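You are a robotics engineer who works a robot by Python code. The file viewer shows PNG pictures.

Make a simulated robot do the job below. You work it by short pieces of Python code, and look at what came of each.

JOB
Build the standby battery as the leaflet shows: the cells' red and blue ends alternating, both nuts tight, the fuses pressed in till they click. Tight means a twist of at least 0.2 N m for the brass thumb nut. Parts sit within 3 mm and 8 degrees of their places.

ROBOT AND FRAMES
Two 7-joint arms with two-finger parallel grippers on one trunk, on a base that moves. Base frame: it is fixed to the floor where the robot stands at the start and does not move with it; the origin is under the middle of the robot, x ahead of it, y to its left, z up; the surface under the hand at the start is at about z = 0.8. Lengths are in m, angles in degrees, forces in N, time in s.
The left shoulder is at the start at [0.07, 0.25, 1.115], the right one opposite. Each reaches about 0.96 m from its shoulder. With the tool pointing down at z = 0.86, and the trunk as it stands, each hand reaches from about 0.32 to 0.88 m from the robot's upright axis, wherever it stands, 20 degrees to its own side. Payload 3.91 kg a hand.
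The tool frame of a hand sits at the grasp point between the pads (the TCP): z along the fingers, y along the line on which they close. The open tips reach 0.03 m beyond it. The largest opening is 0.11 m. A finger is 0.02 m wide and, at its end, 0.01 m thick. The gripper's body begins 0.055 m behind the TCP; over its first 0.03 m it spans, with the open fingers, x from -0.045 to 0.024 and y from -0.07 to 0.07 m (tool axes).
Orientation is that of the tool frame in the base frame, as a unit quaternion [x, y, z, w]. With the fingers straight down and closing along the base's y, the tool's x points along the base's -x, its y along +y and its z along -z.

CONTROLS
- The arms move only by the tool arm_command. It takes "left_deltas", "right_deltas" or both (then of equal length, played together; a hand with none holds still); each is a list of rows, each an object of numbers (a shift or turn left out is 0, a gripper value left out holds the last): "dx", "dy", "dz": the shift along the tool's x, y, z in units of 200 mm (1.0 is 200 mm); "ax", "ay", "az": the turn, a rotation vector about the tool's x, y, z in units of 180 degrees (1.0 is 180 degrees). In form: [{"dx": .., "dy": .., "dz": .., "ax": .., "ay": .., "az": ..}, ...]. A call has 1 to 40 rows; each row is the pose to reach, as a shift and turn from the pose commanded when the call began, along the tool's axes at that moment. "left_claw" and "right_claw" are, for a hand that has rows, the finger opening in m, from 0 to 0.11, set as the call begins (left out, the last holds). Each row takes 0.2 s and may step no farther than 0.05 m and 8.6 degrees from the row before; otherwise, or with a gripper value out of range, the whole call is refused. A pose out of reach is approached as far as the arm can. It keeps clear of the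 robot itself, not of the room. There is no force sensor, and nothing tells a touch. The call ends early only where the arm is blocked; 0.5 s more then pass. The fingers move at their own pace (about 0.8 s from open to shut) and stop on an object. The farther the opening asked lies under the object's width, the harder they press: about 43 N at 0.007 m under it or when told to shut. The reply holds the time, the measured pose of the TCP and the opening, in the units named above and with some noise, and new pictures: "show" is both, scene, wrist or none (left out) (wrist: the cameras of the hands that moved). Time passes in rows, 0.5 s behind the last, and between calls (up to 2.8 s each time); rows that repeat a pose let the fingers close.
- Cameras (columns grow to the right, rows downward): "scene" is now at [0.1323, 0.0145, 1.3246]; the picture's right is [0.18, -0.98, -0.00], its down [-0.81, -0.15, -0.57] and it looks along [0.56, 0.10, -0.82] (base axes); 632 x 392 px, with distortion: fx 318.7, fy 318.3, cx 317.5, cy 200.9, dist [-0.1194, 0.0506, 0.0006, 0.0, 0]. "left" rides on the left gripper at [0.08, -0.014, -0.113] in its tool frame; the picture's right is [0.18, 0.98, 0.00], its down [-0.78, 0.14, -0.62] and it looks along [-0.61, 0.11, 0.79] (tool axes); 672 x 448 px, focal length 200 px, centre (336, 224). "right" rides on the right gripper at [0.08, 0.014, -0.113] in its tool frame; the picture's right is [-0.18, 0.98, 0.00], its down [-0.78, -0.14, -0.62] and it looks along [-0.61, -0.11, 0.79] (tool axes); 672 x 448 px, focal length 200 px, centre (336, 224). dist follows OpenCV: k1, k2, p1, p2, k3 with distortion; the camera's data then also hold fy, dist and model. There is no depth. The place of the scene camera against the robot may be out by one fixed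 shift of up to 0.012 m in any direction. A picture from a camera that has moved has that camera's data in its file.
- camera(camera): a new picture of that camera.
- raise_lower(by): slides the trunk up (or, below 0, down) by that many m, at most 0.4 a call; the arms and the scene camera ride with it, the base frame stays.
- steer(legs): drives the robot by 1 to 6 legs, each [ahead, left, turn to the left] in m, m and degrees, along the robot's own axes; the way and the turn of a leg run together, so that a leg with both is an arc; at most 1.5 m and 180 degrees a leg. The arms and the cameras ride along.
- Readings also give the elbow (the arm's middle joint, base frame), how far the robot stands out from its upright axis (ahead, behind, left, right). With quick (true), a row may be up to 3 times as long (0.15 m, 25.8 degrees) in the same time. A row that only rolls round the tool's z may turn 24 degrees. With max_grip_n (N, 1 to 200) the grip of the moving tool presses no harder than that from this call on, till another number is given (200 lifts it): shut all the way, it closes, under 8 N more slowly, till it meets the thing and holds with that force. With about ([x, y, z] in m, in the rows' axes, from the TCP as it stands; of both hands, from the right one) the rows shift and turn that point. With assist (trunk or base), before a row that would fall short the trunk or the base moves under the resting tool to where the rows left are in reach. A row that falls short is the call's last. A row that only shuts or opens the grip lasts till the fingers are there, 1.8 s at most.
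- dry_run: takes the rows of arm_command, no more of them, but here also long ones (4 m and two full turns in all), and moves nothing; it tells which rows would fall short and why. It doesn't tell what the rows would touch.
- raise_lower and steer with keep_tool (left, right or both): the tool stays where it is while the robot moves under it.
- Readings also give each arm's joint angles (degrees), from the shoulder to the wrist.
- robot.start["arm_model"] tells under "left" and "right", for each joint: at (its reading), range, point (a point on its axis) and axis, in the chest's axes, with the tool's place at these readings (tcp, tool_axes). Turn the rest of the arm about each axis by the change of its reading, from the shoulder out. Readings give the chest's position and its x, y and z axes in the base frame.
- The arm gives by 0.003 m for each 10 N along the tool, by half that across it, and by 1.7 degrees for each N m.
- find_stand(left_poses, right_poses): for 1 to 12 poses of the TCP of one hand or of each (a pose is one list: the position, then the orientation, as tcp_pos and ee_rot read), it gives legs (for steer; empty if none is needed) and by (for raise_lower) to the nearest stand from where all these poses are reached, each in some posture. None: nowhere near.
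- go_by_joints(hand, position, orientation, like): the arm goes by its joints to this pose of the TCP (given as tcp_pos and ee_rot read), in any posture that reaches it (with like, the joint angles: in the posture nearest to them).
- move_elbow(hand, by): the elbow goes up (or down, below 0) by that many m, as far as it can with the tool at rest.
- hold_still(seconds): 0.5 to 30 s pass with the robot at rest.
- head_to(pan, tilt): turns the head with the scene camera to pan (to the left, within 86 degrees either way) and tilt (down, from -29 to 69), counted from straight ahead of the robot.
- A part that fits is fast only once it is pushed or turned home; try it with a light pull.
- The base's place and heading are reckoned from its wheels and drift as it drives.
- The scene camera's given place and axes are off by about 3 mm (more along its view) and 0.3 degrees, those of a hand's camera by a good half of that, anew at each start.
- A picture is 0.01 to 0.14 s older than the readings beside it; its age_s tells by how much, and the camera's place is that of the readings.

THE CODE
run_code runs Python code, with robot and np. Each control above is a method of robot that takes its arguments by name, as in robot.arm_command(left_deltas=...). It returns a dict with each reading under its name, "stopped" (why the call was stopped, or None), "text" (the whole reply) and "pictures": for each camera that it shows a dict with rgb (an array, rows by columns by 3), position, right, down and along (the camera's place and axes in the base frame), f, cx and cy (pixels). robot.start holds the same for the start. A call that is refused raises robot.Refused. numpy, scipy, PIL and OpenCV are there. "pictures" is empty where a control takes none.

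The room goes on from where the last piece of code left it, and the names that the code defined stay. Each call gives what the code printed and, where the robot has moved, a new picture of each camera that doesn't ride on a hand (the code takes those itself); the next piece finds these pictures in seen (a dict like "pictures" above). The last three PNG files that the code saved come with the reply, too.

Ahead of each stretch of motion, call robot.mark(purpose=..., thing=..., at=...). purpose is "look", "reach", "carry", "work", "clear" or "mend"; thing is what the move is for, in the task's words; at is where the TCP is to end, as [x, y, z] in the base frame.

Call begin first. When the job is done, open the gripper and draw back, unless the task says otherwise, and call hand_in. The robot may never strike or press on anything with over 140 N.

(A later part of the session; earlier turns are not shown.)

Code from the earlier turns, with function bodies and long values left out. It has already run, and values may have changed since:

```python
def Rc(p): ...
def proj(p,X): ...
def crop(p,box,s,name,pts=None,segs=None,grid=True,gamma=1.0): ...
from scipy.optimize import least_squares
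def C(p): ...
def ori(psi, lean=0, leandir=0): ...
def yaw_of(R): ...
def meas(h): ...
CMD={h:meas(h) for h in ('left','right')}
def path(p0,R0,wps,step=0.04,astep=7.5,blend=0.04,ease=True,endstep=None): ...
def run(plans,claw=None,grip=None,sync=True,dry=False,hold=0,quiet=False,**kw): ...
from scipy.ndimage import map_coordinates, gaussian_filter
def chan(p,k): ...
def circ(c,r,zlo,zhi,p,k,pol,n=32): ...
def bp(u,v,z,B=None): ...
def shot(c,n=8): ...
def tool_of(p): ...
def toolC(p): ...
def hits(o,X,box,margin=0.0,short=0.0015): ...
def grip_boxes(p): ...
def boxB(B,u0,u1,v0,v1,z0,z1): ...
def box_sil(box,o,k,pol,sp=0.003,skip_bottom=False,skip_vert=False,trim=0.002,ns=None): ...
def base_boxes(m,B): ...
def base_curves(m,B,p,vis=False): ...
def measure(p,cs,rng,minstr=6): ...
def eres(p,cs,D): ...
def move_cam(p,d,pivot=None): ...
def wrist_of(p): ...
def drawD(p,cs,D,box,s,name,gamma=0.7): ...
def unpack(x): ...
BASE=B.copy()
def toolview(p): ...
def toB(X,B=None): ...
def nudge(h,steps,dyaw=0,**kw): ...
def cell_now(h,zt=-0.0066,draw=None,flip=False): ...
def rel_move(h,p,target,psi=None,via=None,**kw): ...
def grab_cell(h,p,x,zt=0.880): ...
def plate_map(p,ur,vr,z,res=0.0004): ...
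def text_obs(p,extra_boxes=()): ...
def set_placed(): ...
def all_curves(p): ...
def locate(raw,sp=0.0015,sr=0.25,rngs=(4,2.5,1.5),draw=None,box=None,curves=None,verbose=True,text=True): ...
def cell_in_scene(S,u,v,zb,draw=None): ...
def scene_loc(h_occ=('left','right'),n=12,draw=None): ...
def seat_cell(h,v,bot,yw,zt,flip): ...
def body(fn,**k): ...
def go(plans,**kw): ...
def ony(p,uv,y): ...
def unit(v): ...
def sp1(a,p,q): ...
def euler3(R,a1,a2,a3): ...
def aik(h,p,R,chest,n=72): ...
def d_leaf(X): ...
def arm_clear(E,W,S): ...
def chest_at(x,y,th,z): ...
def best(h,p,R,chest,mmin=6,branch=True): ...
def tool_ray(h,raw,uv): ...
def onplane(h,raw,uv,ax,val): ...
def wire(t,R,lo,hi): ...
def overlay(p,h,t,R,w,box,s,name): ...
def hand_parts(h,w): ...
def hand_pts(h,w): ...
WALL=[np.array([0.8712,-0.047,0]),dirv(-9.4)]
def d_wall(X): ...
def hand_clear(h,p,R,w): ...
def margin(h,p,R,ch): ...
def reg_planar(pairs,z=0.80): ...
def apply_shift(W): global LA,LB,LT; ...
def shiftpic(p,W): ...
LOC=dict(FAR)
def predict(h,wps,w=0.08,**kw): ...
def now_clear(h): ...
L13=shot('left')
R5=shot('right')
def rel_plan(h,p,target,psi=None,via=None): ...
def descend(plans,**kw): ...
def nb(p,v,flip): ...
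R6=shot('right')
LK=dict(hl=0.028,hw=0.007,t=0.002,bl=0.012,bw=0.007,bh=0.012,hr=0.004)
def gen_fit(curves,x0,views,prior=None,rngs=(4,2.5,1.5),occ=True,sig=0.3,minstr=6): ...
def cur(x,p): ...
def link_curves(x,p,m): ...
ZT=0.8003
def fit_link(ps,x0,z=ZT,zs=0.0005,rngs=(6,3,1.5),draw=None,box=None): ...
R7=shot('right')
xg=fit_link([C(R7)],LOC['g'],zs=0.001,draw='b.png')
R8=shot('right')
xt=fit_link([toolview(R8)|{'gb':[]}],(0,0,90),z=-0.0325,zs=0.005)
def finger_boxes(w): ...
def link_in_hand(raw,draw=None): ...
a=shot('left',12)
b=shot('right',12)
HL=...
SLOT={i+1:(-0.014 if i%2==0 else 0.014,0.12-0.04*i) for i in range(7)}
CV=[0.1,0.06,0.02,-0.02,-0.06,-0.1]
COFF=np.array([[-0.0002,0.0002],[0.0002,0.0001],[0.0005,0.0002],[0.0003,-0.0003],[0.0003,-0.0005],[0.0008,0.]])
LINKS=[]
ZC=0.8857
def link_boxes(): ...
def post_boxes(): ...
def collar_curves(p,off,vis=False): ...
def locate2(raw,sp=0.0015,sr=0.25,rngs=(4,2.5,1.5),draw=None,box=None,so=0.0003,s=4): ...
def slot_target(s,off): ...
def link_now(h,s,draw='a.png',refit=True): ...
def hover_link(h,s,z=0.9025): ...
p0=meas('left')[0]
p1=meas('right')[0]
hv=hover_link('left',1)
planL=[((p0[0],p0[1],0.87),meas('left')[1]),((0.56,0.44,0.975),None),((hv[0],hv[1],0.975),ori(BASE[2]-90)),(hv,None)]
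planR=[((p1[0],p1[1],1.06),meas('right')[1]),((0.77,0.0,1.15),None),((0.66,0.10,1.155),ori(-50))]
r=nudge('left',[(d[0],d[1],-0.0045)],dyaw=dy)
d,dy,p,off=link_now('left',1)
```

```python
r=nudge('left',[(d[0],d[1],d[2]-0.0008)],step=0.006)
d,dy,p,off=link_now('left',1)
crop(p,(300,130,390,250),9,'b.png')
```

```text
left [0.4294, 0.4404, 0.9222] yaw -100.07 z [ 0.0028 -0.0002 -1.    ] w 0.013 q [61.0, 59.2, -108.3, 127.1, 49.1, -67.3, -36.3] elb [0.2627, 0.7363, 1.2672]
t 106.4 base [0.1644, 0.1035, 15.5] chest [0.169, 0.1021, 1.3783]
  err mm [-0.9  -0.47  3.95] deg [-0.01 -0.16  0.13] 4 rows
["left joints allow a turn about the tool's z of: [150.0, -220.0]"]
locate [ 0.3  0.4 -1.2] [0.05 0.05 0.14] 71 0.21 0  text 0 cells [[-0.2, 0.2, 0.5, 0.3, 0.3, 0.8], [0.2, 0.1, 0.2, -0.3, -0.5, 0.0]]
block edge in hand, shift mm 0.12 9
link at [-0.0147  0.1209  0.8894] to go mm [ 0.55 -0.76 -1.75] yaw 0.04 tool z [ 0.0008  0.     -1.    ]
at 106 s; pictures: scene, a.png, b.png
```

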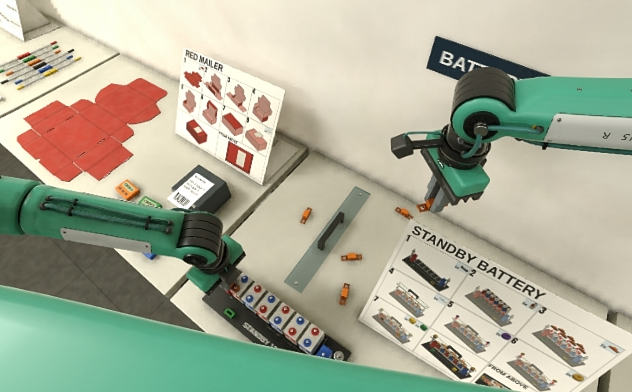

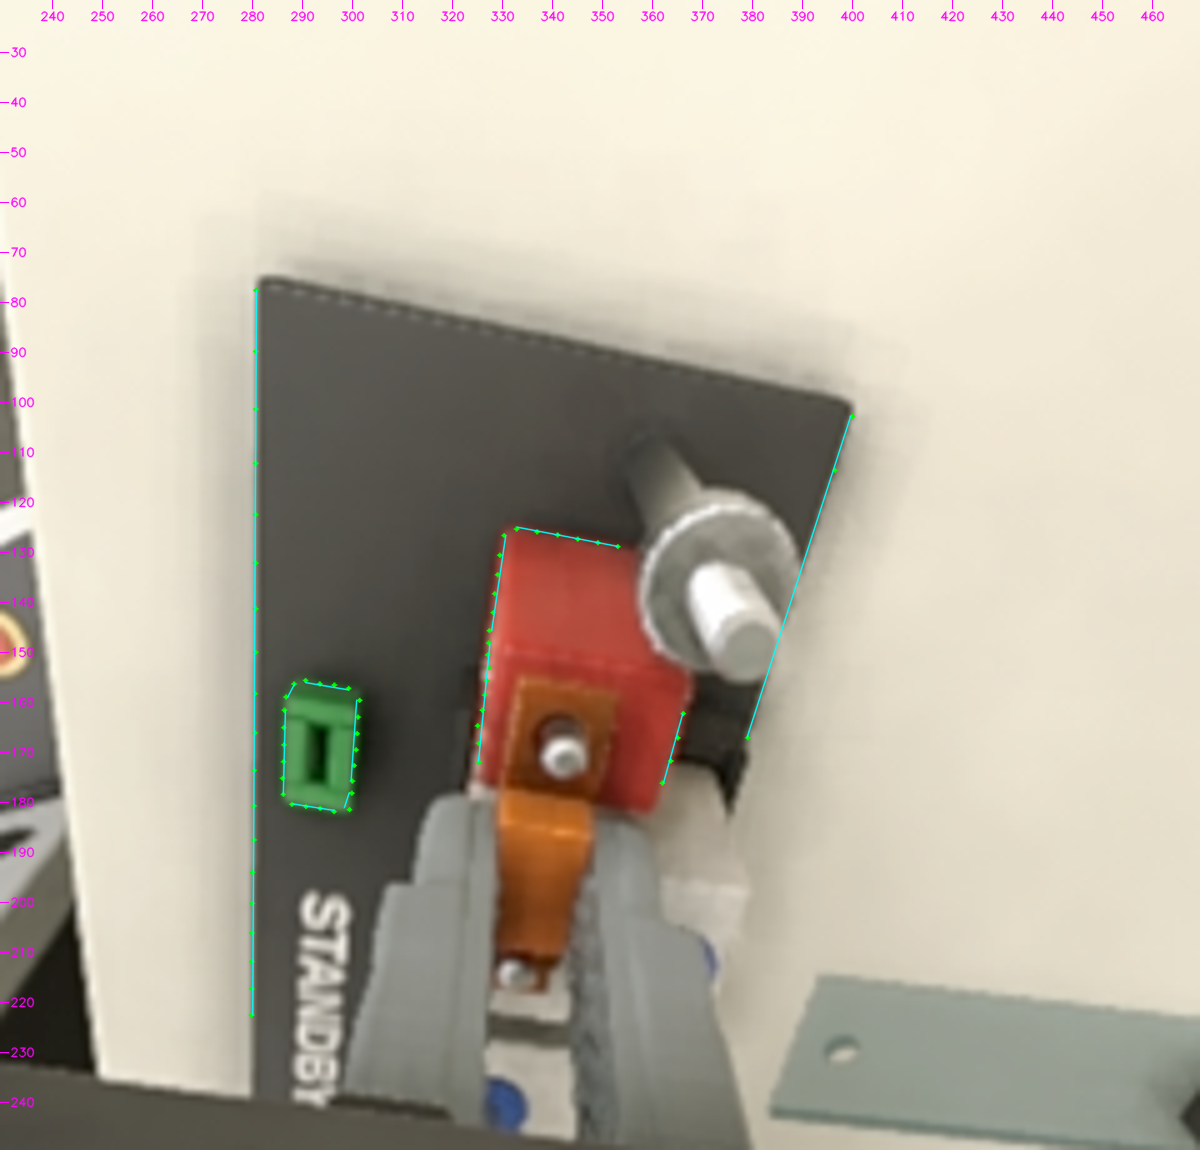

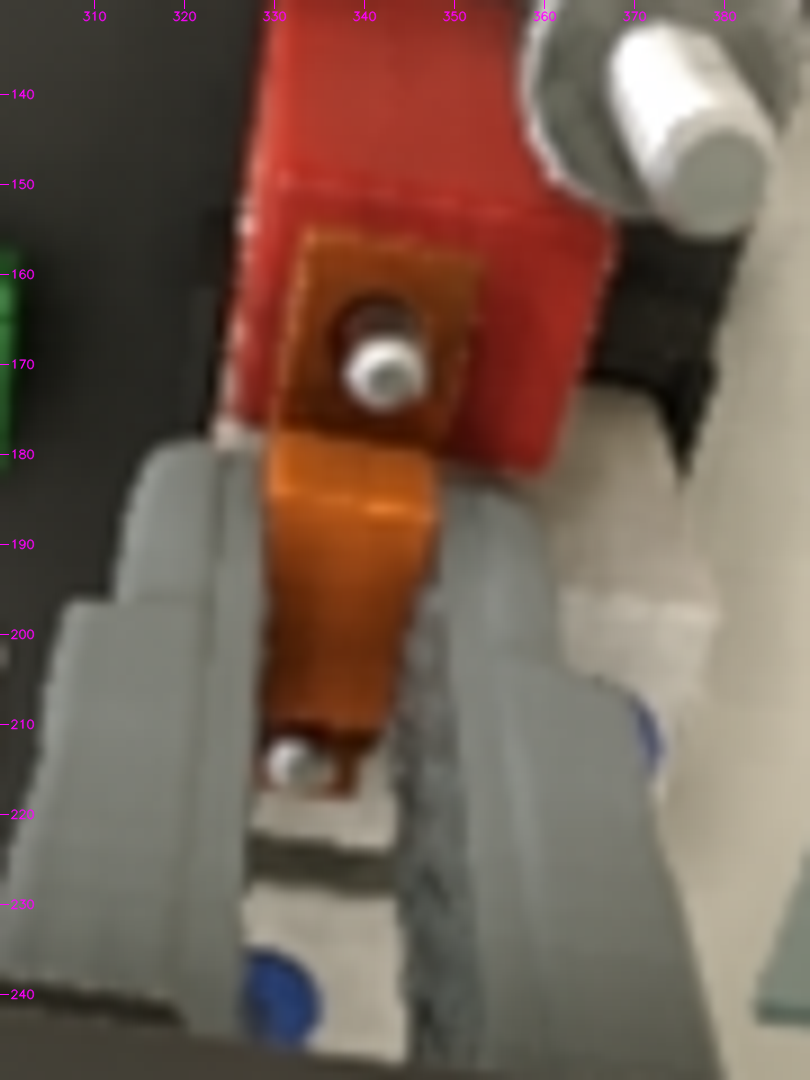

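```python
def release(h,w,up=0.0):
    r=nudge(h,[(0,0,up)],claw={h:w},quiet=True) if up else run({h:[]},claw={h:w},sync=False,quiet=True)
    if r[h+'_width']<w-0.003: print('still opening',r[h+'_width']);r=run({h:[]},sync=False,quiet=True)
    return r
def to_link(h,x,z=0.868,zt=0.975):
    p0,R=meas(h);psi=x[2]
    return [((p0[0],p0[1],zt),R),((x[0]-0.04,x[1],zt-0.02),ori(psi)),((x[0],x[1],z+0.03),None),((x[0],x[1],z),None)]
robot.mark(purpose='clear',thing='first link',at=list(meas('left')[0]+[0,0,0.05]))
release('left',0.021,up=0.003);LINKS.append(1)
robot.mark(purpose='carry',thing='second link',at=list(hover_link('right',7,0.888)))
hv=hover_link('right',7)
planR=[((0.55,0.17,1.14),None),((hv[0],hv[1],1.0),ori(BASE[2]-90)),(hv,None)]
print(min(hand_clear('right',a_,b_,.013) for a_,b_ in path(*meas('right'),planR)))
r=go({'left':to_link('left',LOC['c']),'right':planR},blend=0.04);now_clear('right')
d,dy,p,off=link_now('right',7)
```

```text
["left joints allow a turn about the tool's z of: [150.0, -220.0]"]
(57, 199)
left [0.717, 0.3929, 0.8671] yaw 2.98 z [-0.0019 -0.0021 -1.    ] w 0.0209 q [58.0, 25.4, -88.2, 75.2, 64.2, -71.5, 41.3] elb [0.4297, 0.5932, 1.1849]
right [0.3894, 0.2054, 0.9389] yaw -99.57 z [-0.0041  0.0018 -1.    ] w 0.013 q [69.7, 2.9, -120.4, 120.1, -124.5, 75.4, 62.2] elb [0.6586, -0.0247, 1.233]
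t 111.6 base [0.1644, 0.1035, 15.5] chest [0.17, 0.1049, 1.3814]
  err mm [-0.67 -0.21 -0.9 ] deg [-0.12  0.11 -0.12] 19 rows
  err mm [-1.08  1.61  3.48] deg [0.1  0.24 0.07] 19 rows
["left joints allow a turn about the tool's z of: [210.0, -170.0]", "right joints allow a turn about the tool's z of: [160.0, -260.0]"]
right arm 104 hand (152, 463)
locate [ 0.2 -0.4 -2. ] [ 0.09  0.08 -0.03] 51 0.27 102 0.13 text 2 cells [[-0.2, 0.2, 0.5, 0.4, 0.4, 0.6], [0.2, 0.1, 0.2, -0.3, -0.2, 0.4]]
block edge in hand, shift mm 0.55 1
link at [-0.0138 -0.1176  0.9043] to go mm [  0.15  -2.22 -16.62] yaw -0.8 tool z [-0.0055  0.0037 -1.    ]
at 112 s; pictures: scene, a.png
```

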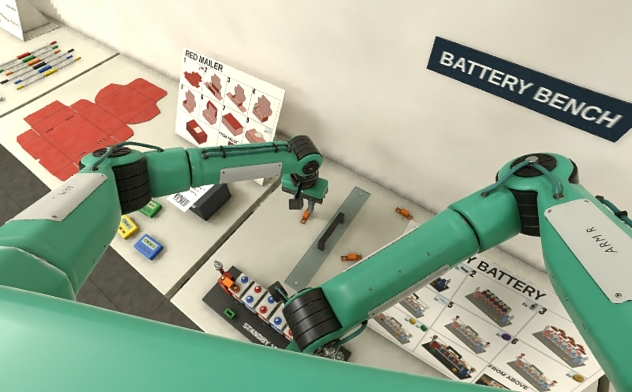

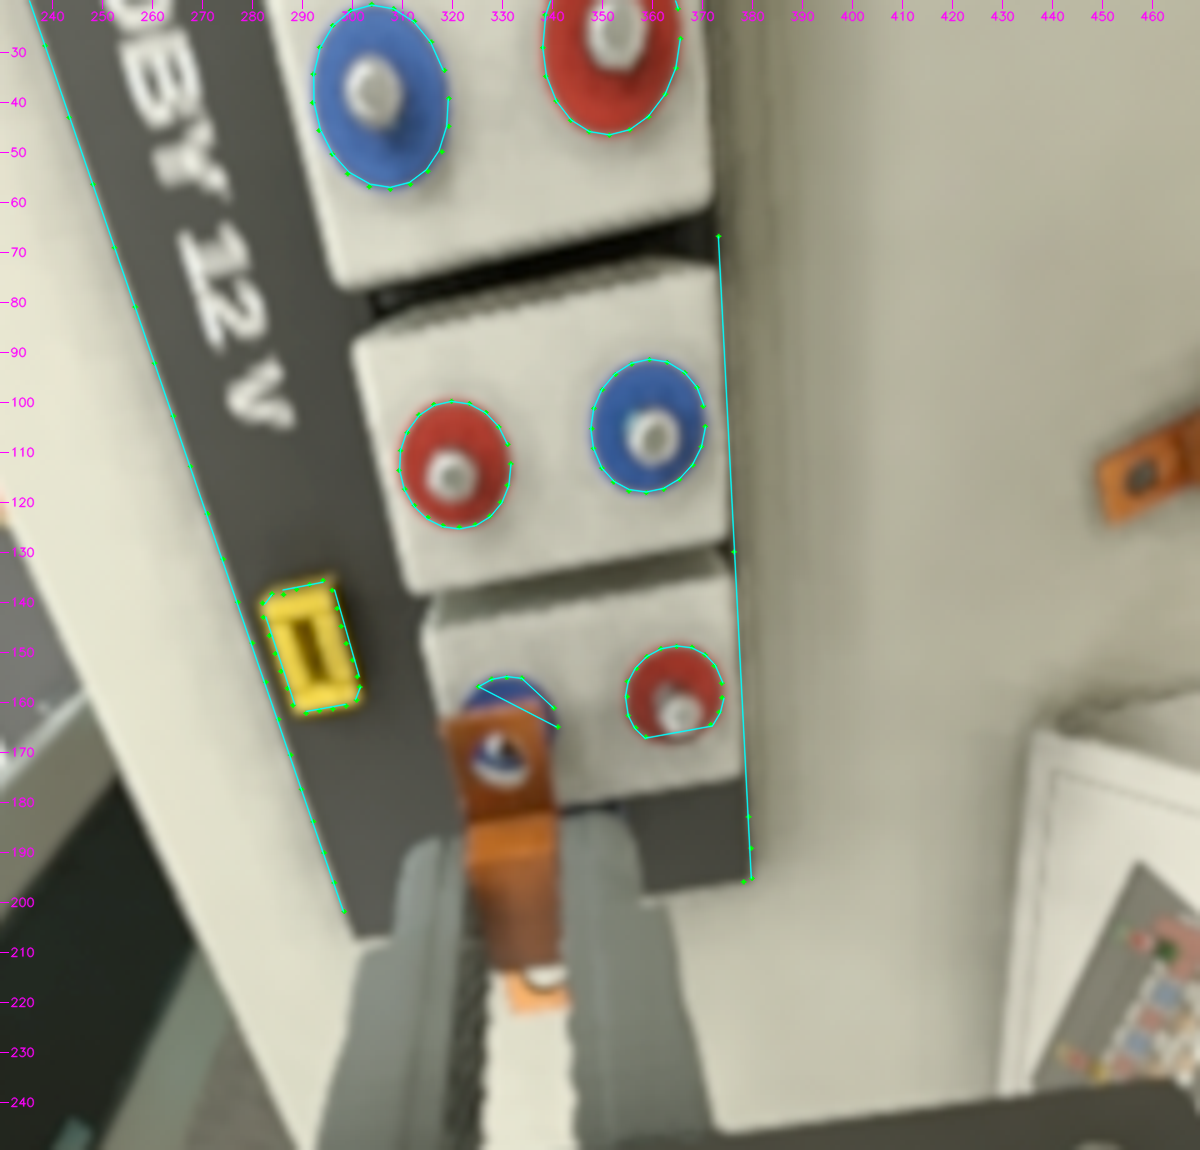

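```python
def put_link(h,s,d,dy):
    for k in range(3):
        r=nudge(h,[(d[0],d[1],d[2]+0.0108)],dyaw=dy,quiet=True)
        d,dy,p,off=link_now(h,s,draw='a.png')
        if np.hypot(*d[:2])<0.0009 and abs(dy)<1.0: break
    else: raise RuntimeError('not aligned')
    e0=meas(h)[0]-CMD[h][0]
    r=nudge(h,[(d[0],d[1],d[2]+0.0003)],dyaw=dy,step=0.006,quiet=True)
    print('blocked mm',np.round((meas(h)[0]-CMD[h][0]-e0)*1000,1))
    d,dy,p,off=link_now(h,s,draw=None);crop(p,(290,130,390,250),8,'b.png')
    return d,off
d,off=put_link('right',7,d,dy)
```

```text
["right joints allow a turn about the tool's z of: [160.0, -260.0]"]
locate [ 1.5  0.  -2.1] [ 0.06  0.13 -0.03] 50 0.3 97 0.13 text 2 cells [[-0.2, 0.2, 0.5, 0.3, 0.4, 0.6], [0.2, 0.1, 0.2, -0.3, -0.2, 0.4]]
block edge in hand, shift mm 0.87 4
link at [-0.0134 -0.1205  0.8982] to go mm [ -0.35   0.72 -10.51] yaw 0.29 tool z [-0.006   0.0023 -1.    ]
["right joints allow a turn about the tool's z of: [160.0, -260.0]"]
blocked mm [ 0.5 -0.4  1.1]
locate [ 0.8  1.  -2.2] [0.14 0.05 0.04] 49 0.33 91 0.14 text 2 cells [[-0.2, 0.2, 0.5, 0.3, 0.4, 0.6], [0.2, 0.1, 0.2, -0.3, -0.2, 0.6]]
block edge in hand, shift mm 0.16 5
link at [-0.0139 -0.1194  0.8884] to go mm [ 0.19 -0.27 -0.67] yaw 0.1 tool z [-0.006   0.0023 -1.    ]
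at 114 s; pictures: scene, a.png, b.png
```

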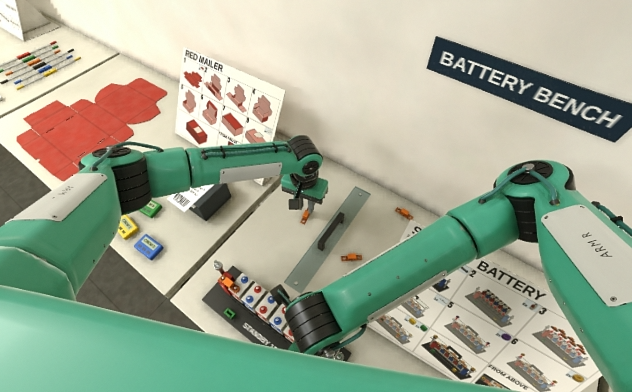

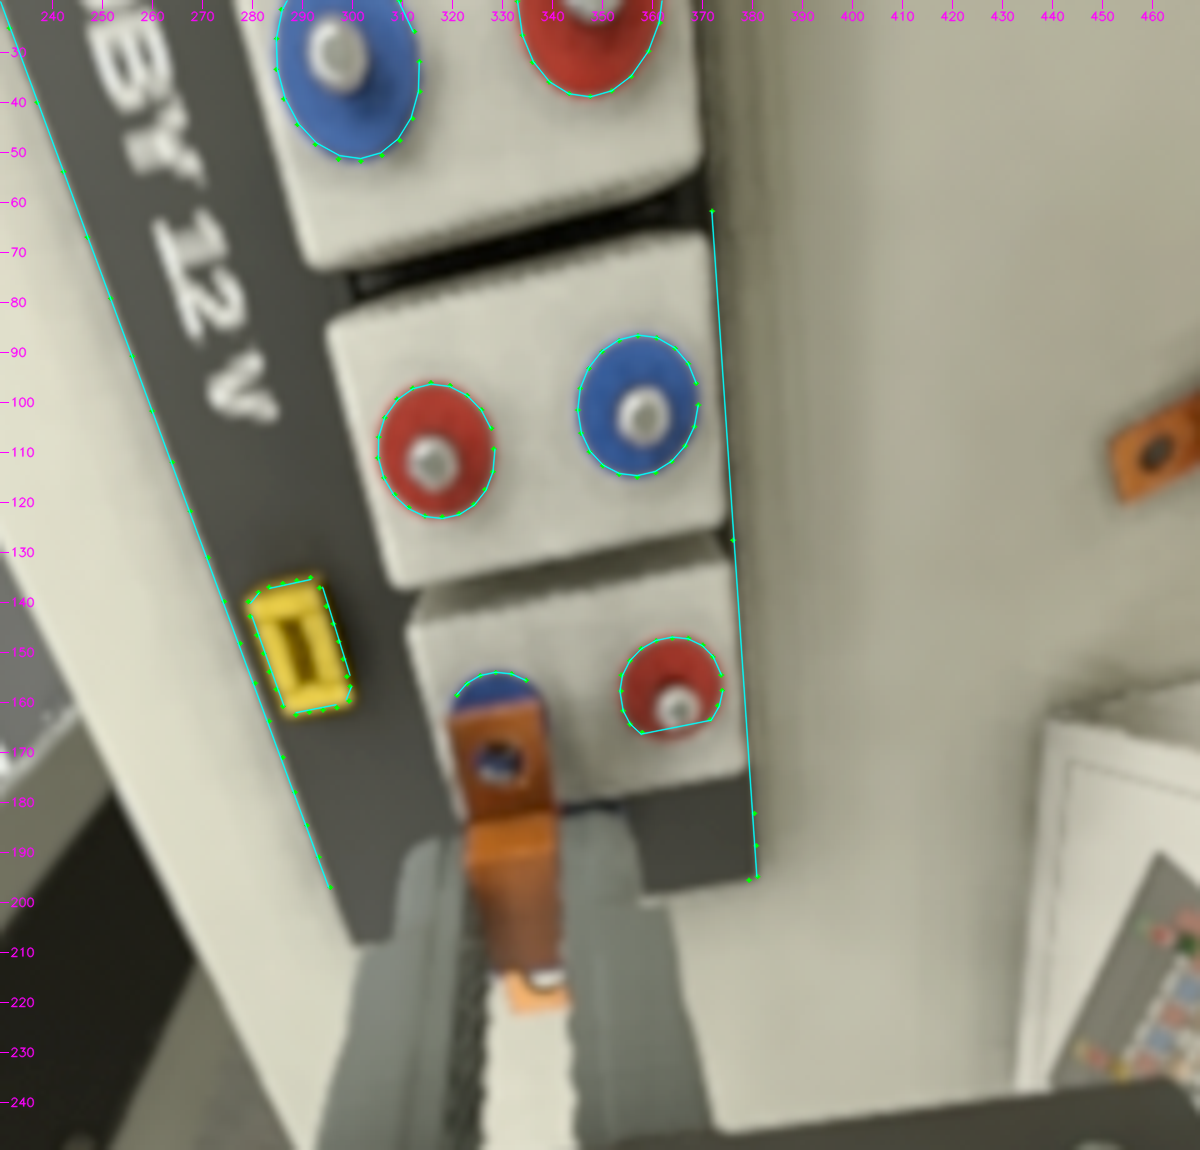

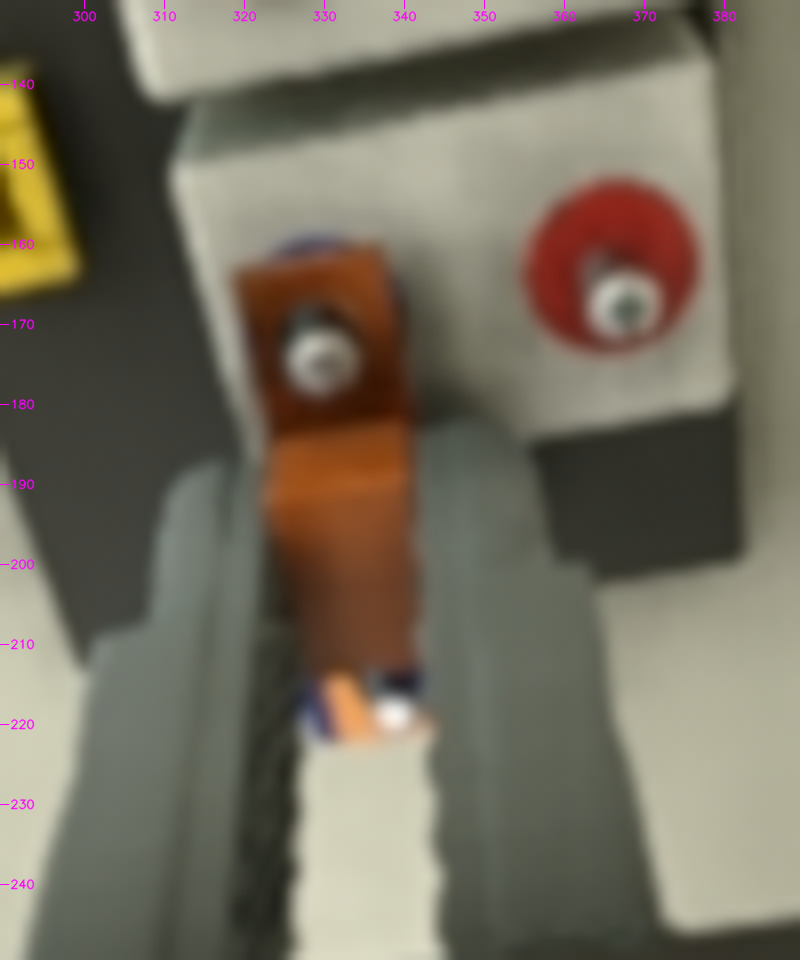

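```python
COFF[3:]=off[3:]
def dark_line(p,pts):
    out=[]
    for X in pts:
        t=np.arange(-0.02,0.02,0.0005);Xs=np.array(X)+t[:,None]*WALL[1];pr=0
        for k in np.linspace(-0.01,0.01,9): uv=proj(p,Xs+k*np.cross([0,0,1],WALL[1]));pr=pr+map_coordinates(chan(p,'lum'),[uv[:,1],uv[:,0]],order=1)
        out.append(round(1000*float(d_wall(Xs[np.argmin(pr)])),1))
    return out
wv=np.cross([0,0,1],WALL[1]);w0=WALL[0]+[0,0,0.8]
print([dark_line(C(q),[w0+wv*s for s in ss]) for q,ss in ((R5,(0.12,0.15,0.19,0.23,0.28)),(R7,(0.08,0.12,0.16,0.2)),(L13,(0.4,0.45,0.5)),(R6,(-0.05,0,0.05,0.1)))])
xf=LOC['f'];print('link to wall',d_wall(np.r_[xf[:2],0.8]))
def leaned(x,lean,h_tip,psi):
    R=ori(psi,lean,psi+90);tip=np.array([x[0],x[1],ZT+h_tip]);return tip-R.apply([0,0,0.03]),R
for lean in (0,5,7,9):
    t,R=leaned(xf,lean,0.003,xf[2]-180);print(lean,t,hand_clear('right',t,R,0.028))
t,Rf=leaned(xf,8,0.0035,xf[2]-180);p0=meas('right')[0];up=-Rf.apply([0,0,1])
planR=[((p0[0],p0[1],0.99),meas('right')[1]),((0.58,0.19,1.135),None),((0.76,0.16,1.10),Rf),(t+up*0.12,None),(t+up*0.038,None)]
predict('right',planR+[(t,None)],w=0.028,blend=0.05)
```

```text
[[1.0, 1.5, 2.0, 2.5, 3.0], [-14.5, -19.5, -9.5, 1.0], [-3.0, 3.0, 3.5], [-0.0, 0.5, 0.5, 1.0]]
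link to wall 0.0565448426117504
0 [0.8477 0.1382 0.8333] (146, -1)
5 [0.8452 0.1388 0.8332] (131, 7)
7 [0.8442 0.139  0.8331] (125, 10)
9 [0.8432 0.1393 0.8329] (120, 13)
[0.39  0.204 0.944] [  70.    4. -120.  120. -124.   76.   62.] 0 [ 0.66 -0.03  1.24] arm 105 hand (147, 461)
[0.395 0.204 0.982] [  73.    4. -116.  124. -120.   78.   63.] 0 [ 0.67 -0.03  1.26] arm 130 hand (162, 457)
[0.418 0.202 1.011] [  77.    7. -113.  126. -115.   79.   61.] 0 [ 0.68 -0.04  1.28] arm 155 hand (156, 434)
[0.449 0.2   1.035] [  81.   10. -111.  126. -112.   79.   57.] 0 [ 0.69 -0.06  1.31] arm 176 hand (142, 405)
[0.479 0.197 1.058] [  84.   13. -109.  126. -108.   79.   53.] 0 [ 0.7  -0.09  1.33] arm 193 hand (128, 375)
[0.51  0.195 1.081] [  87.   16. -106.  125. -104.   80.   48.] 0 [ 0.7  -0.11  1.35] arm 206 hand (114, 345)
[0.54  0.193 1.105] [  90.   19. -104.  124. -101.   80.   44.] 0 [ 0.7  -0.12  1.37] arm 214 hand (101, 315)
[0.574 0.19  1.123] [  92.   21. -103.  121.  -99.   81.   39.] 0 [ 0.7  -0.14  1.39] arm 221 hand (83, 282)
[0.611 0.185 1.128] [  93.   24. -103.  118.  -98.   81.   33.] 0 [ 0.7  -0.16  1.39] arm 216 hand (60, 245)
[0.649 0.179 1.122] [  92.   26. -104.  114.  -98.   80.   28.] 0 [ 0.7  -0.17  1.39] arm 204 hand (49, 208)
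[0.686 0.172 1.114] [  92.   27. -104.  110.  -99.   79.   22.] 0 [ 0.7  -0.18  1.39] arm 194 hand (46, 171)
[0.723 0.166 1.107] [  92.   28. -105.  105.  -99.   78.   17.] 0 [ 0.69 -0.19  1.39] arm 188 hand (57, 134)
[0.756 0.16  1.088] [  90.   28. -106.  100. -101.   76.   13.] 0 [ 0.69 -0.19  1.38] arm 177 hand (77, 101)
[0.779 0.155 1.058] [  88.   28. -107.   95. -102.   73.   10.] 0 [ 0.69 -0.19  1.36] arm 158 hand (71, 78)
[0.795 0.151 1.023] [  85.   27. -108.   90. -104.   70.    7.] 0 [ 0.69 -0.18  1.34] arm 137 hand (72, 61)
[0.811 0.147 0.989] [  82.   26. -109.   85. -105.   67.    5.] 0 [ 0.69 -0.17  1.32] arm 121 hand (83, 45)
[0.824 0.144 0.953] [  79.   24. -110.   80. -105.   64.    2.] 0 [ 0.69 -0.16  1.3 ] arm 109 hand (96, 31)
[0.832 0.142 0.915] [  76.   22. -110.   74. -106.   61.   -0.] 0 [ 0.69 -0.15  1.28] arm 98 hand (106, 23)
[0.838 0.141 0.877] [  72.   20. -111.   69. -107.   58.   -2.] 0 [ 0.68 -0.14  1.26] arm 91 hand (106, 17)
[0.842 0.14  0.847] [  69.   18. -111.   63. -107.   56.   -5.] 0 [ 0.67 -0.13  1.24] arm 83 hand (116, 13)
[0.844 0.139 0.834] [  68.   17. -111.   61. -106.   55.   -6.] 0 [ 0.67 -0.12  1.23] arm 77 hand (122, 11)
at 114 s; pictures: none, as the robot has not moved
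```

```python
WALL[0]=WALL[0]-0.002*WALL[1]
robot.mark(purpose='clear',thing='second link',at=list(meas('right')[0]+[0,0,0.05]))
release('right',0.021,up=0.001);LINKS.append(7)
t,Rf=leaned(xf,10,0.004,xf[2]-180);p0=meas('right')[0];up=-Rf.apply([0,0,1])
planR=[((p0[0],p0[1],0.99),meas('right')[1]),((0.58,0.19,1.14),None),((0.76,0.16,1.11),Rf),(t+up*0.12-0.004*WALL[1],None),(t+up*0.036,None)]
robot.mark(purpose='reach',thing='third and fourth links',at=list(t))
r=go({'right':planR},blend=0.05);now_clear('right')
L16=shot('left');R9=shot('right')
xc=fit_link([C(L16)],LOC['c'],zs=0.001,draw='a.png');xf=fit_link([C(R9)],LOC['f'],zs=0.001)
print(dark_line(C(R9),[w0+wv*s for s in (0.2,0.23,0.26,0.3)]))
crop(R9,(0,0,672,448),2,'b.png')
```

```text
["right joints allow a turn about the tool's z of: [160.0, -260.0]"]
right [0.8359, 0.1427, 0.8709] yaw -103.55 z [ 0.17   -0.0386 -0.9847] w 0.0209 q [72.3, 20.3, -112.0, 70.8, -110.2, 57.9, 1.4] elb [0.6818, -0.1432, 1.2597]
t 119.8 base [0.1644, 0.1035, 15.5] chest [0.1725, 0.1041, 1.38]
  err mm [-0.68  1.8   1.6 ] deg [ 0.12 -0.07  0.31] 20 rows
["right joints allow a turn about the tool's z of: [180.0, -170.0]"]
right arm 81 hand (100, 20)
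link [0.7176 0.3933 3.2525 0.7995] 63 0.15
link [ 0.8462  0.1366 75.6955  0.8007] 57 0.11
[1.5, 1.5, 2.5, -8.0]
at 120 s; pictures: scene, a.png, b.png
```

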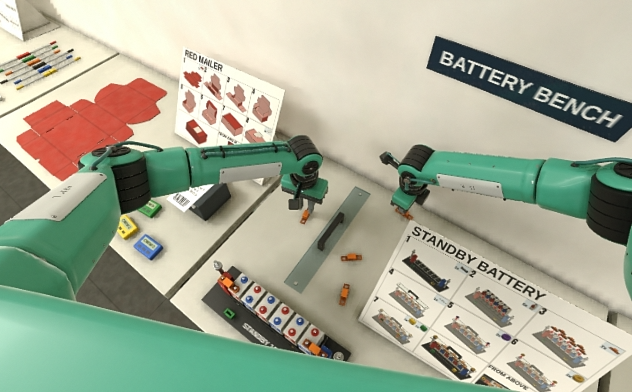

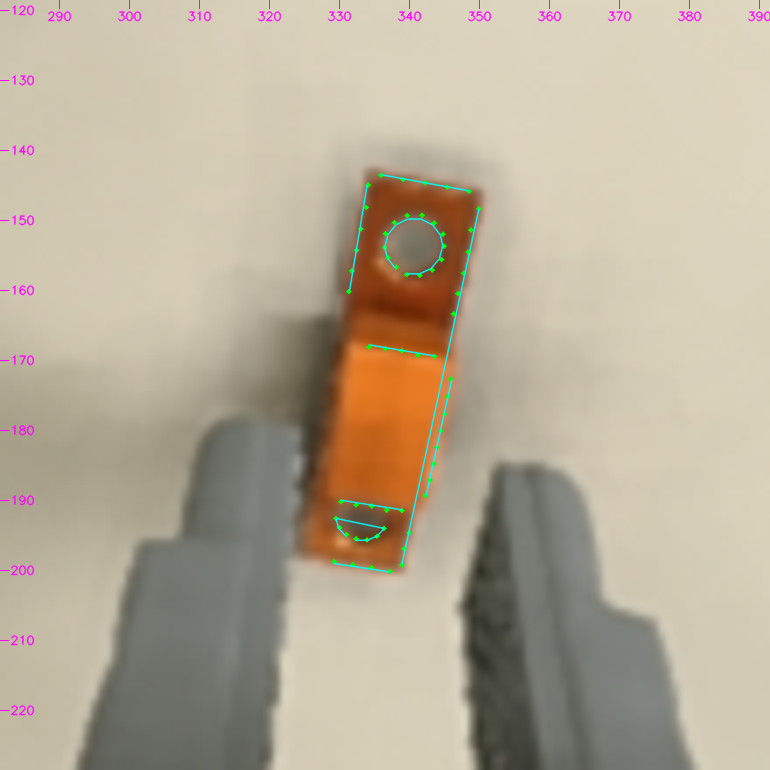

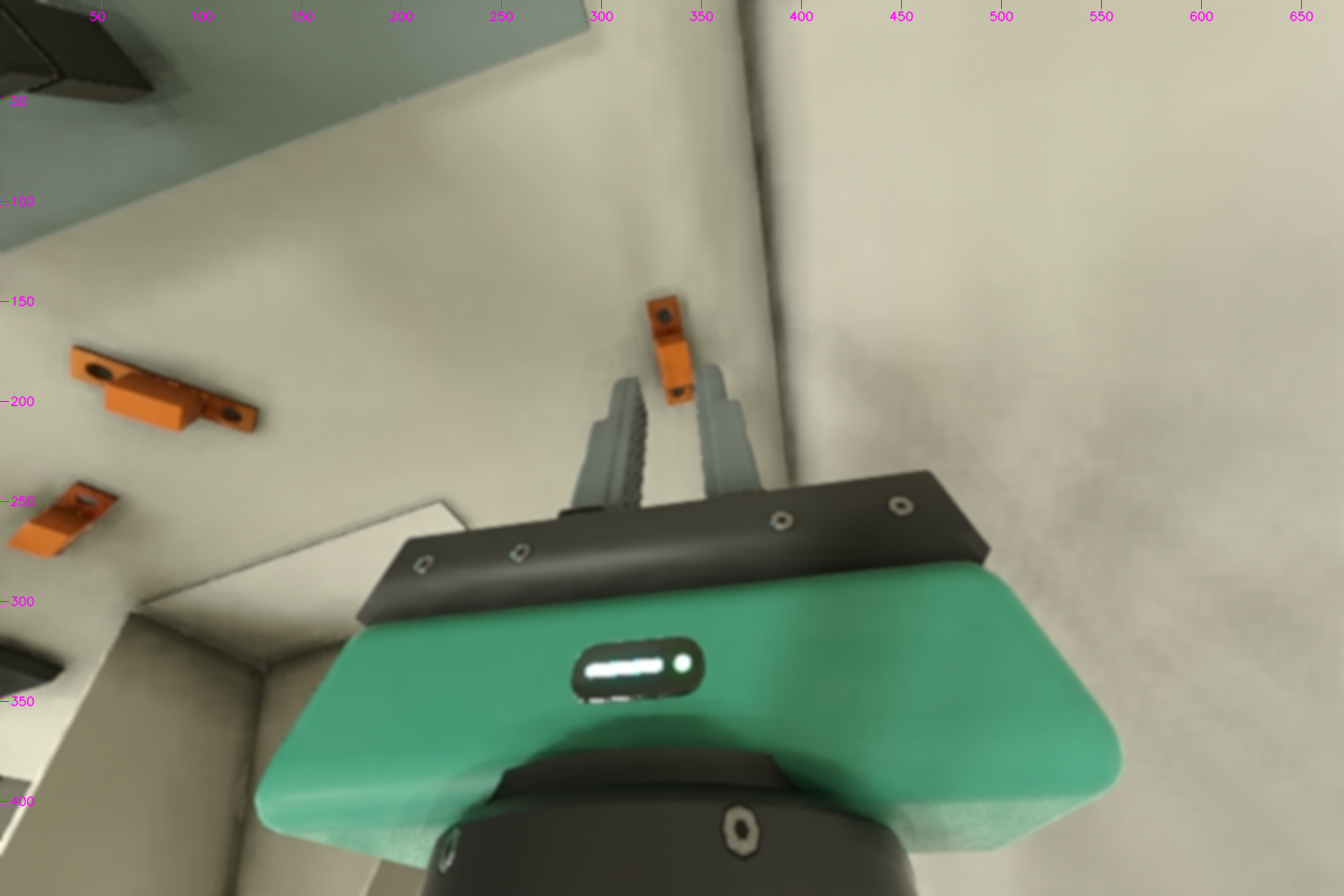

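```python
tf,_=leaned(xf,10,0.0048,xf[2]-180);tf=tf+0.0006*WALL[1]
descend({'left':rel_plan('left',C(L16),(xc[0],xc[1],xc[3]+0.0328),xc[2],0.5),'right':rel_plan('right',C(R9),tf,xf[2],0.45)},claw={'left':0.032,'right':0.028},step=0.014)
a=shot('left');b=shot('right')
xt=fit_link([toolview(a)|{'gb':finger_boxes(a['w'])}],(0,0,90),z=-0.0325,zs=0.002)
xf2=fit_link([C(b)],xf,zs=0.001,draw='b.png');tb,Rb=toolC(C(b));print('right: block centre in tool',Rb.inv().apply(np.r_[xf2[:2],xf2[3]+0.008]-tb))
assert np.abs(xt[:2]).max()<0.004 and np.abs(Rb.inv().apply(np.r_[xf2[:2],xf2[3]+0.008]-tb)[:2]).max()<0.004
r=run({'left':[],'right':[]},claw={'left':0.008,'right':0.008},sync=False,quiet=True);print(r['left_width'],r['right_width'])
a=shot('left',12);b=shot('right',12)
HL['left']=fit_link([toolview(a)|{'gb':finger_boxes(0.013)}],xt,z=xt[3],zs=0.0003,draw='a.png')
link_in_hand(b,'c.png')
```

```text
left [0.7159, 0.3927, 0.8328] yaw 2.98 z [-0.0019 -0.0021 -1.    ] w 0.032 q [55.7, 23.5, -88.8, 70.4, 63.2, -68.4, 39.5] elb [0.4273, 0.5808, 1.1705]
right [0.8432, 0.1377, 0.8346] yaw -104.11 z [ 0.1669 -0.0391 -0.9852] w 0.0278 q [69.0, 17.8, -113.0, 63.6, -109.3, 54.2, -1.4] elb [0.6723, -0.1291, 1.2346]
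t 121.1 base [0.1644, 0.1035, 15.5] chest [0.1716, 0.1041, 1.3812]
  err mm [-1.24 -0.89 -1.39] deg [-0.12  0.11 -0.38] 5 rows
  err mm [-0.63  2.13  3.6 ] deg [0.19 0.09 0.41] 5 rows
["left joints allow a turn about the tool's z of: [210.0, -140.0]", "right joints allow a turn about the tool's z of: [180.0, -170.0]"]
link [ 0.0002  0.0002 90.2063 -0.0319] 60 0.18
link [ 0.8472  0.1371 76.1051  0.8015] 60 0.17
right: block centre in tool [-0.0001 -0.0002  0.0257]
["left joints allow a turn about the tool's z of: [210.0, -140.0]", "right joints allow a turn about the tool's z of: [180.0, -170.0]"]
0.0129 0.013
link [-0.0003 -0.0003 89.8179 -0.0323] 44 0.27
link [-0.0001  0.     89.6351 -0.0324] 45 0.18
at 122 s; pictures: scene, b.png, a.png, c.png
```

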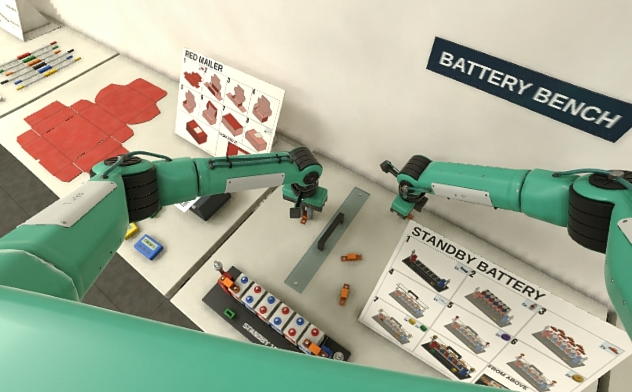

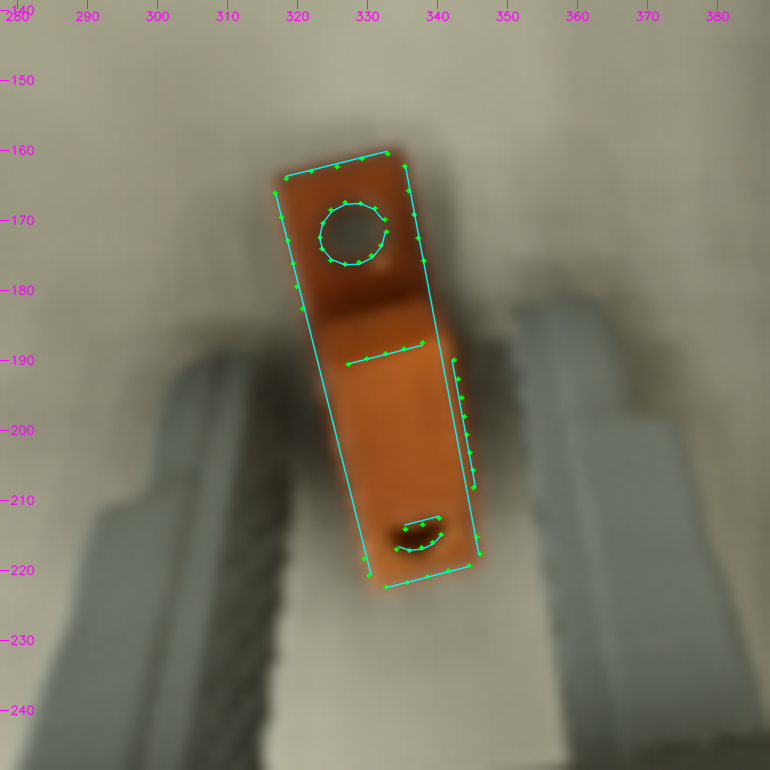

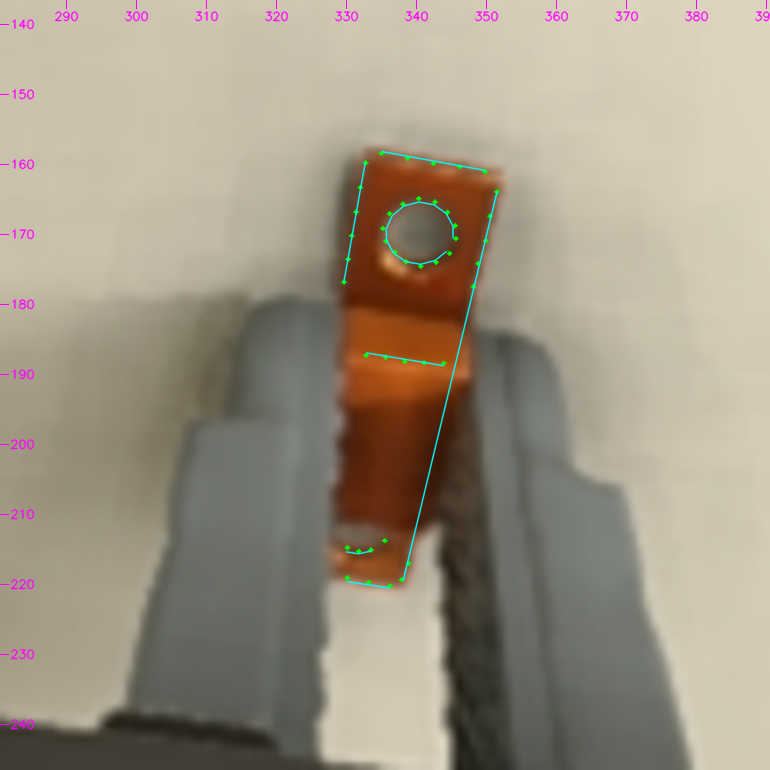

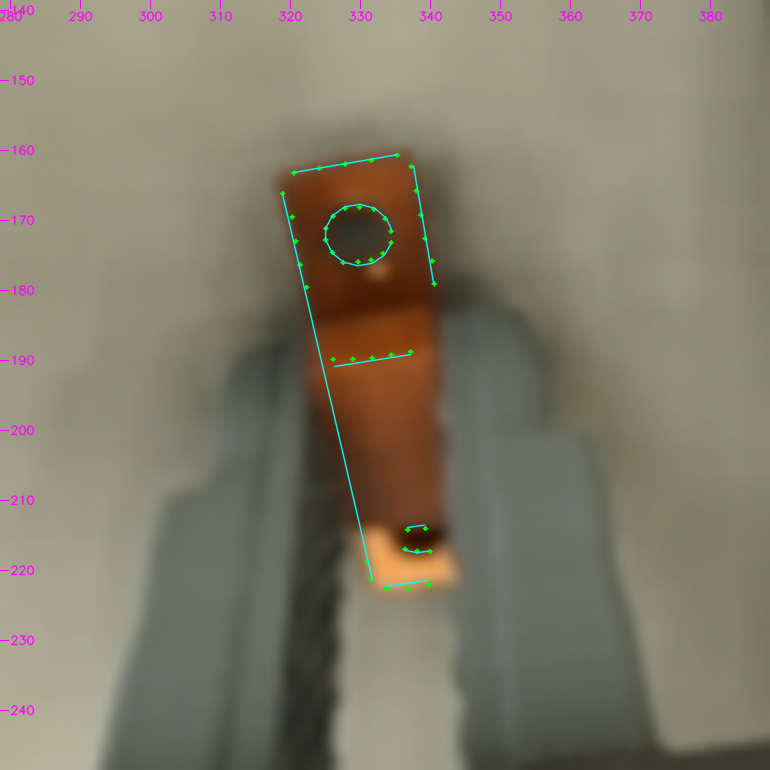

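```python
HL['right']=fit_link([toolview(b)|{'gb':finger_boxes(0.013)}],(0,0,90),z=-0.0327,zs=0.0003)
def carry_link(h,s,zt=0.975,via=None):
    p0,R=meas(h);hv=hover_link(h,s);mid=(p0+hv)/2;mid[2]=zt
    return [((p0[0],p0[1],0.88),R),(mid if via is None else via,None),((hv[0],hv[1],zt),ori(BASE[2]-90)),(hv,None)]
robot.mark(purpose='carry',thing='third link',at=list(hover_link('left',2,0.888)))
p1,R1_=meas('right')
planR=[(p1+up*0.1,R1_),((0.77,0.15,1.10),None),((0.66,0.13,1.155),ori(-100))]
print([hand_clear('right',a_,b_,.013) for a_,b_ in path(*meas('right'),planR)])
assert min(hand_clear('right',a_,b_,.013)[0] for a_,b_ in path(*meas('right'),planR))>30
r=go({'left':carry_link('left',2),'right':planR},blend=0.04)
d,dy,p,off=link_now('left',2)
d,off=put_link('left',2,d,dy)
```

```text
link [-0.0002 -0.0001 89.5909 -0.0326] 45 0.17
[(106, 15), (95, 22), (97, 29), (85, 38), (77, 49), (72, 60), (79, 71), (86, 89), (62, 117), (47, 147), (54, 171), (60, 182)]
left [0.4539, 0.3953, 0.9355] yaw -99.33 z [-0.0015 -0.0013 -1.    ] w 0.0129 q [62.7, 51.3, -107.8, 126.6, 50.9, -71.2, -29.8] elb [0.3153, 0.7155, 1.2608]
right [0.6605, 0.1314, 1.1537] yaw -100.23 z [ 0.0026 -0.0031 -1.    ] w 0.0129 q [95.2, 34.5, -102.1, 116.9, -90.7, 80.0, 17.6] elb [0.684, -0.235, 1.4116]
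t 126.2 base [0.1644, 0.1035, 15.5] chest [0.1704, 0.1039, 1.3845]
  err mm [ 1.94 -1.45  0.73] deg [-0.07  0.09  0.31] 18 rows
  err mm [ 0.5  1.4 -1.3] deg [-0.18 -0.15 -0.23] 18 rows
["left joints allow a turn about the tool's z of: [160.0, -290.0]", "right joints allow a turn about the tool's z of: [150.0, -180.0]"]
locate [ 0.  -0.3 -2. ] [-0.04  0.08  0.08] 106 0.27 22 0.07 text 3 cells [[-0.4, 0.3, 0.5, 0.3, 0.4, 0.6], [0.5, 0.4, 0.2, -0.3, -0.2, 0.6]]
block edge in hand, shift mm 0.75 6
link at [0.0159 0.078  0.9012] to go mm [ -1.97   2.44 -13.51] yaw 0.81 tool z [-0.0016 -0.0019 -1.    ]
["left joints allow a turn about the tool's z of: [160.0, -290.0]"]
locate [ 1.   0.3 -1.2] [-0.1   0.12 -0.09] 106 0.26 11 0.07 text 3 cells [[-0.3, 0.3, 0.5, 0.3, 0.4, 0.6], [0.6, 0.2, 0.2, -0.3, -0.2, 0.6]]
block edge in hand, shift mm 0.5 6
link at [0.0133 0.0802 0.8986] to go mm [  0.74   0.25 -10.9 ] yaw 0.2 tool z [-0.0019 -0.0038 -1.    ]
["left joints allow a turn about the tool's z of: [160.0, -290.0]"]
blocked mm [1.4 0.7 2.5]
locate [ 1.2  1.  -1.6] [-0.03  0.09  0.11] 105 0.25 6 0.09 text 3 cells [[-0.2, 0.5, 0.5, 0.3, 0.4, 0.6], [0.2, 0.4, 0.2, -0.3, -0.2, 0.6]]
block edge in hand, shift mm 0.18 8
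link at [0.0145 0.0807 0.8889] to go mm [-0.38 -0.36 -1.16] yaw 0.05 tool z [-0.0014 -0.0038 -1.    ]
at 128 s; pictures: scene, a.png, b.png
```

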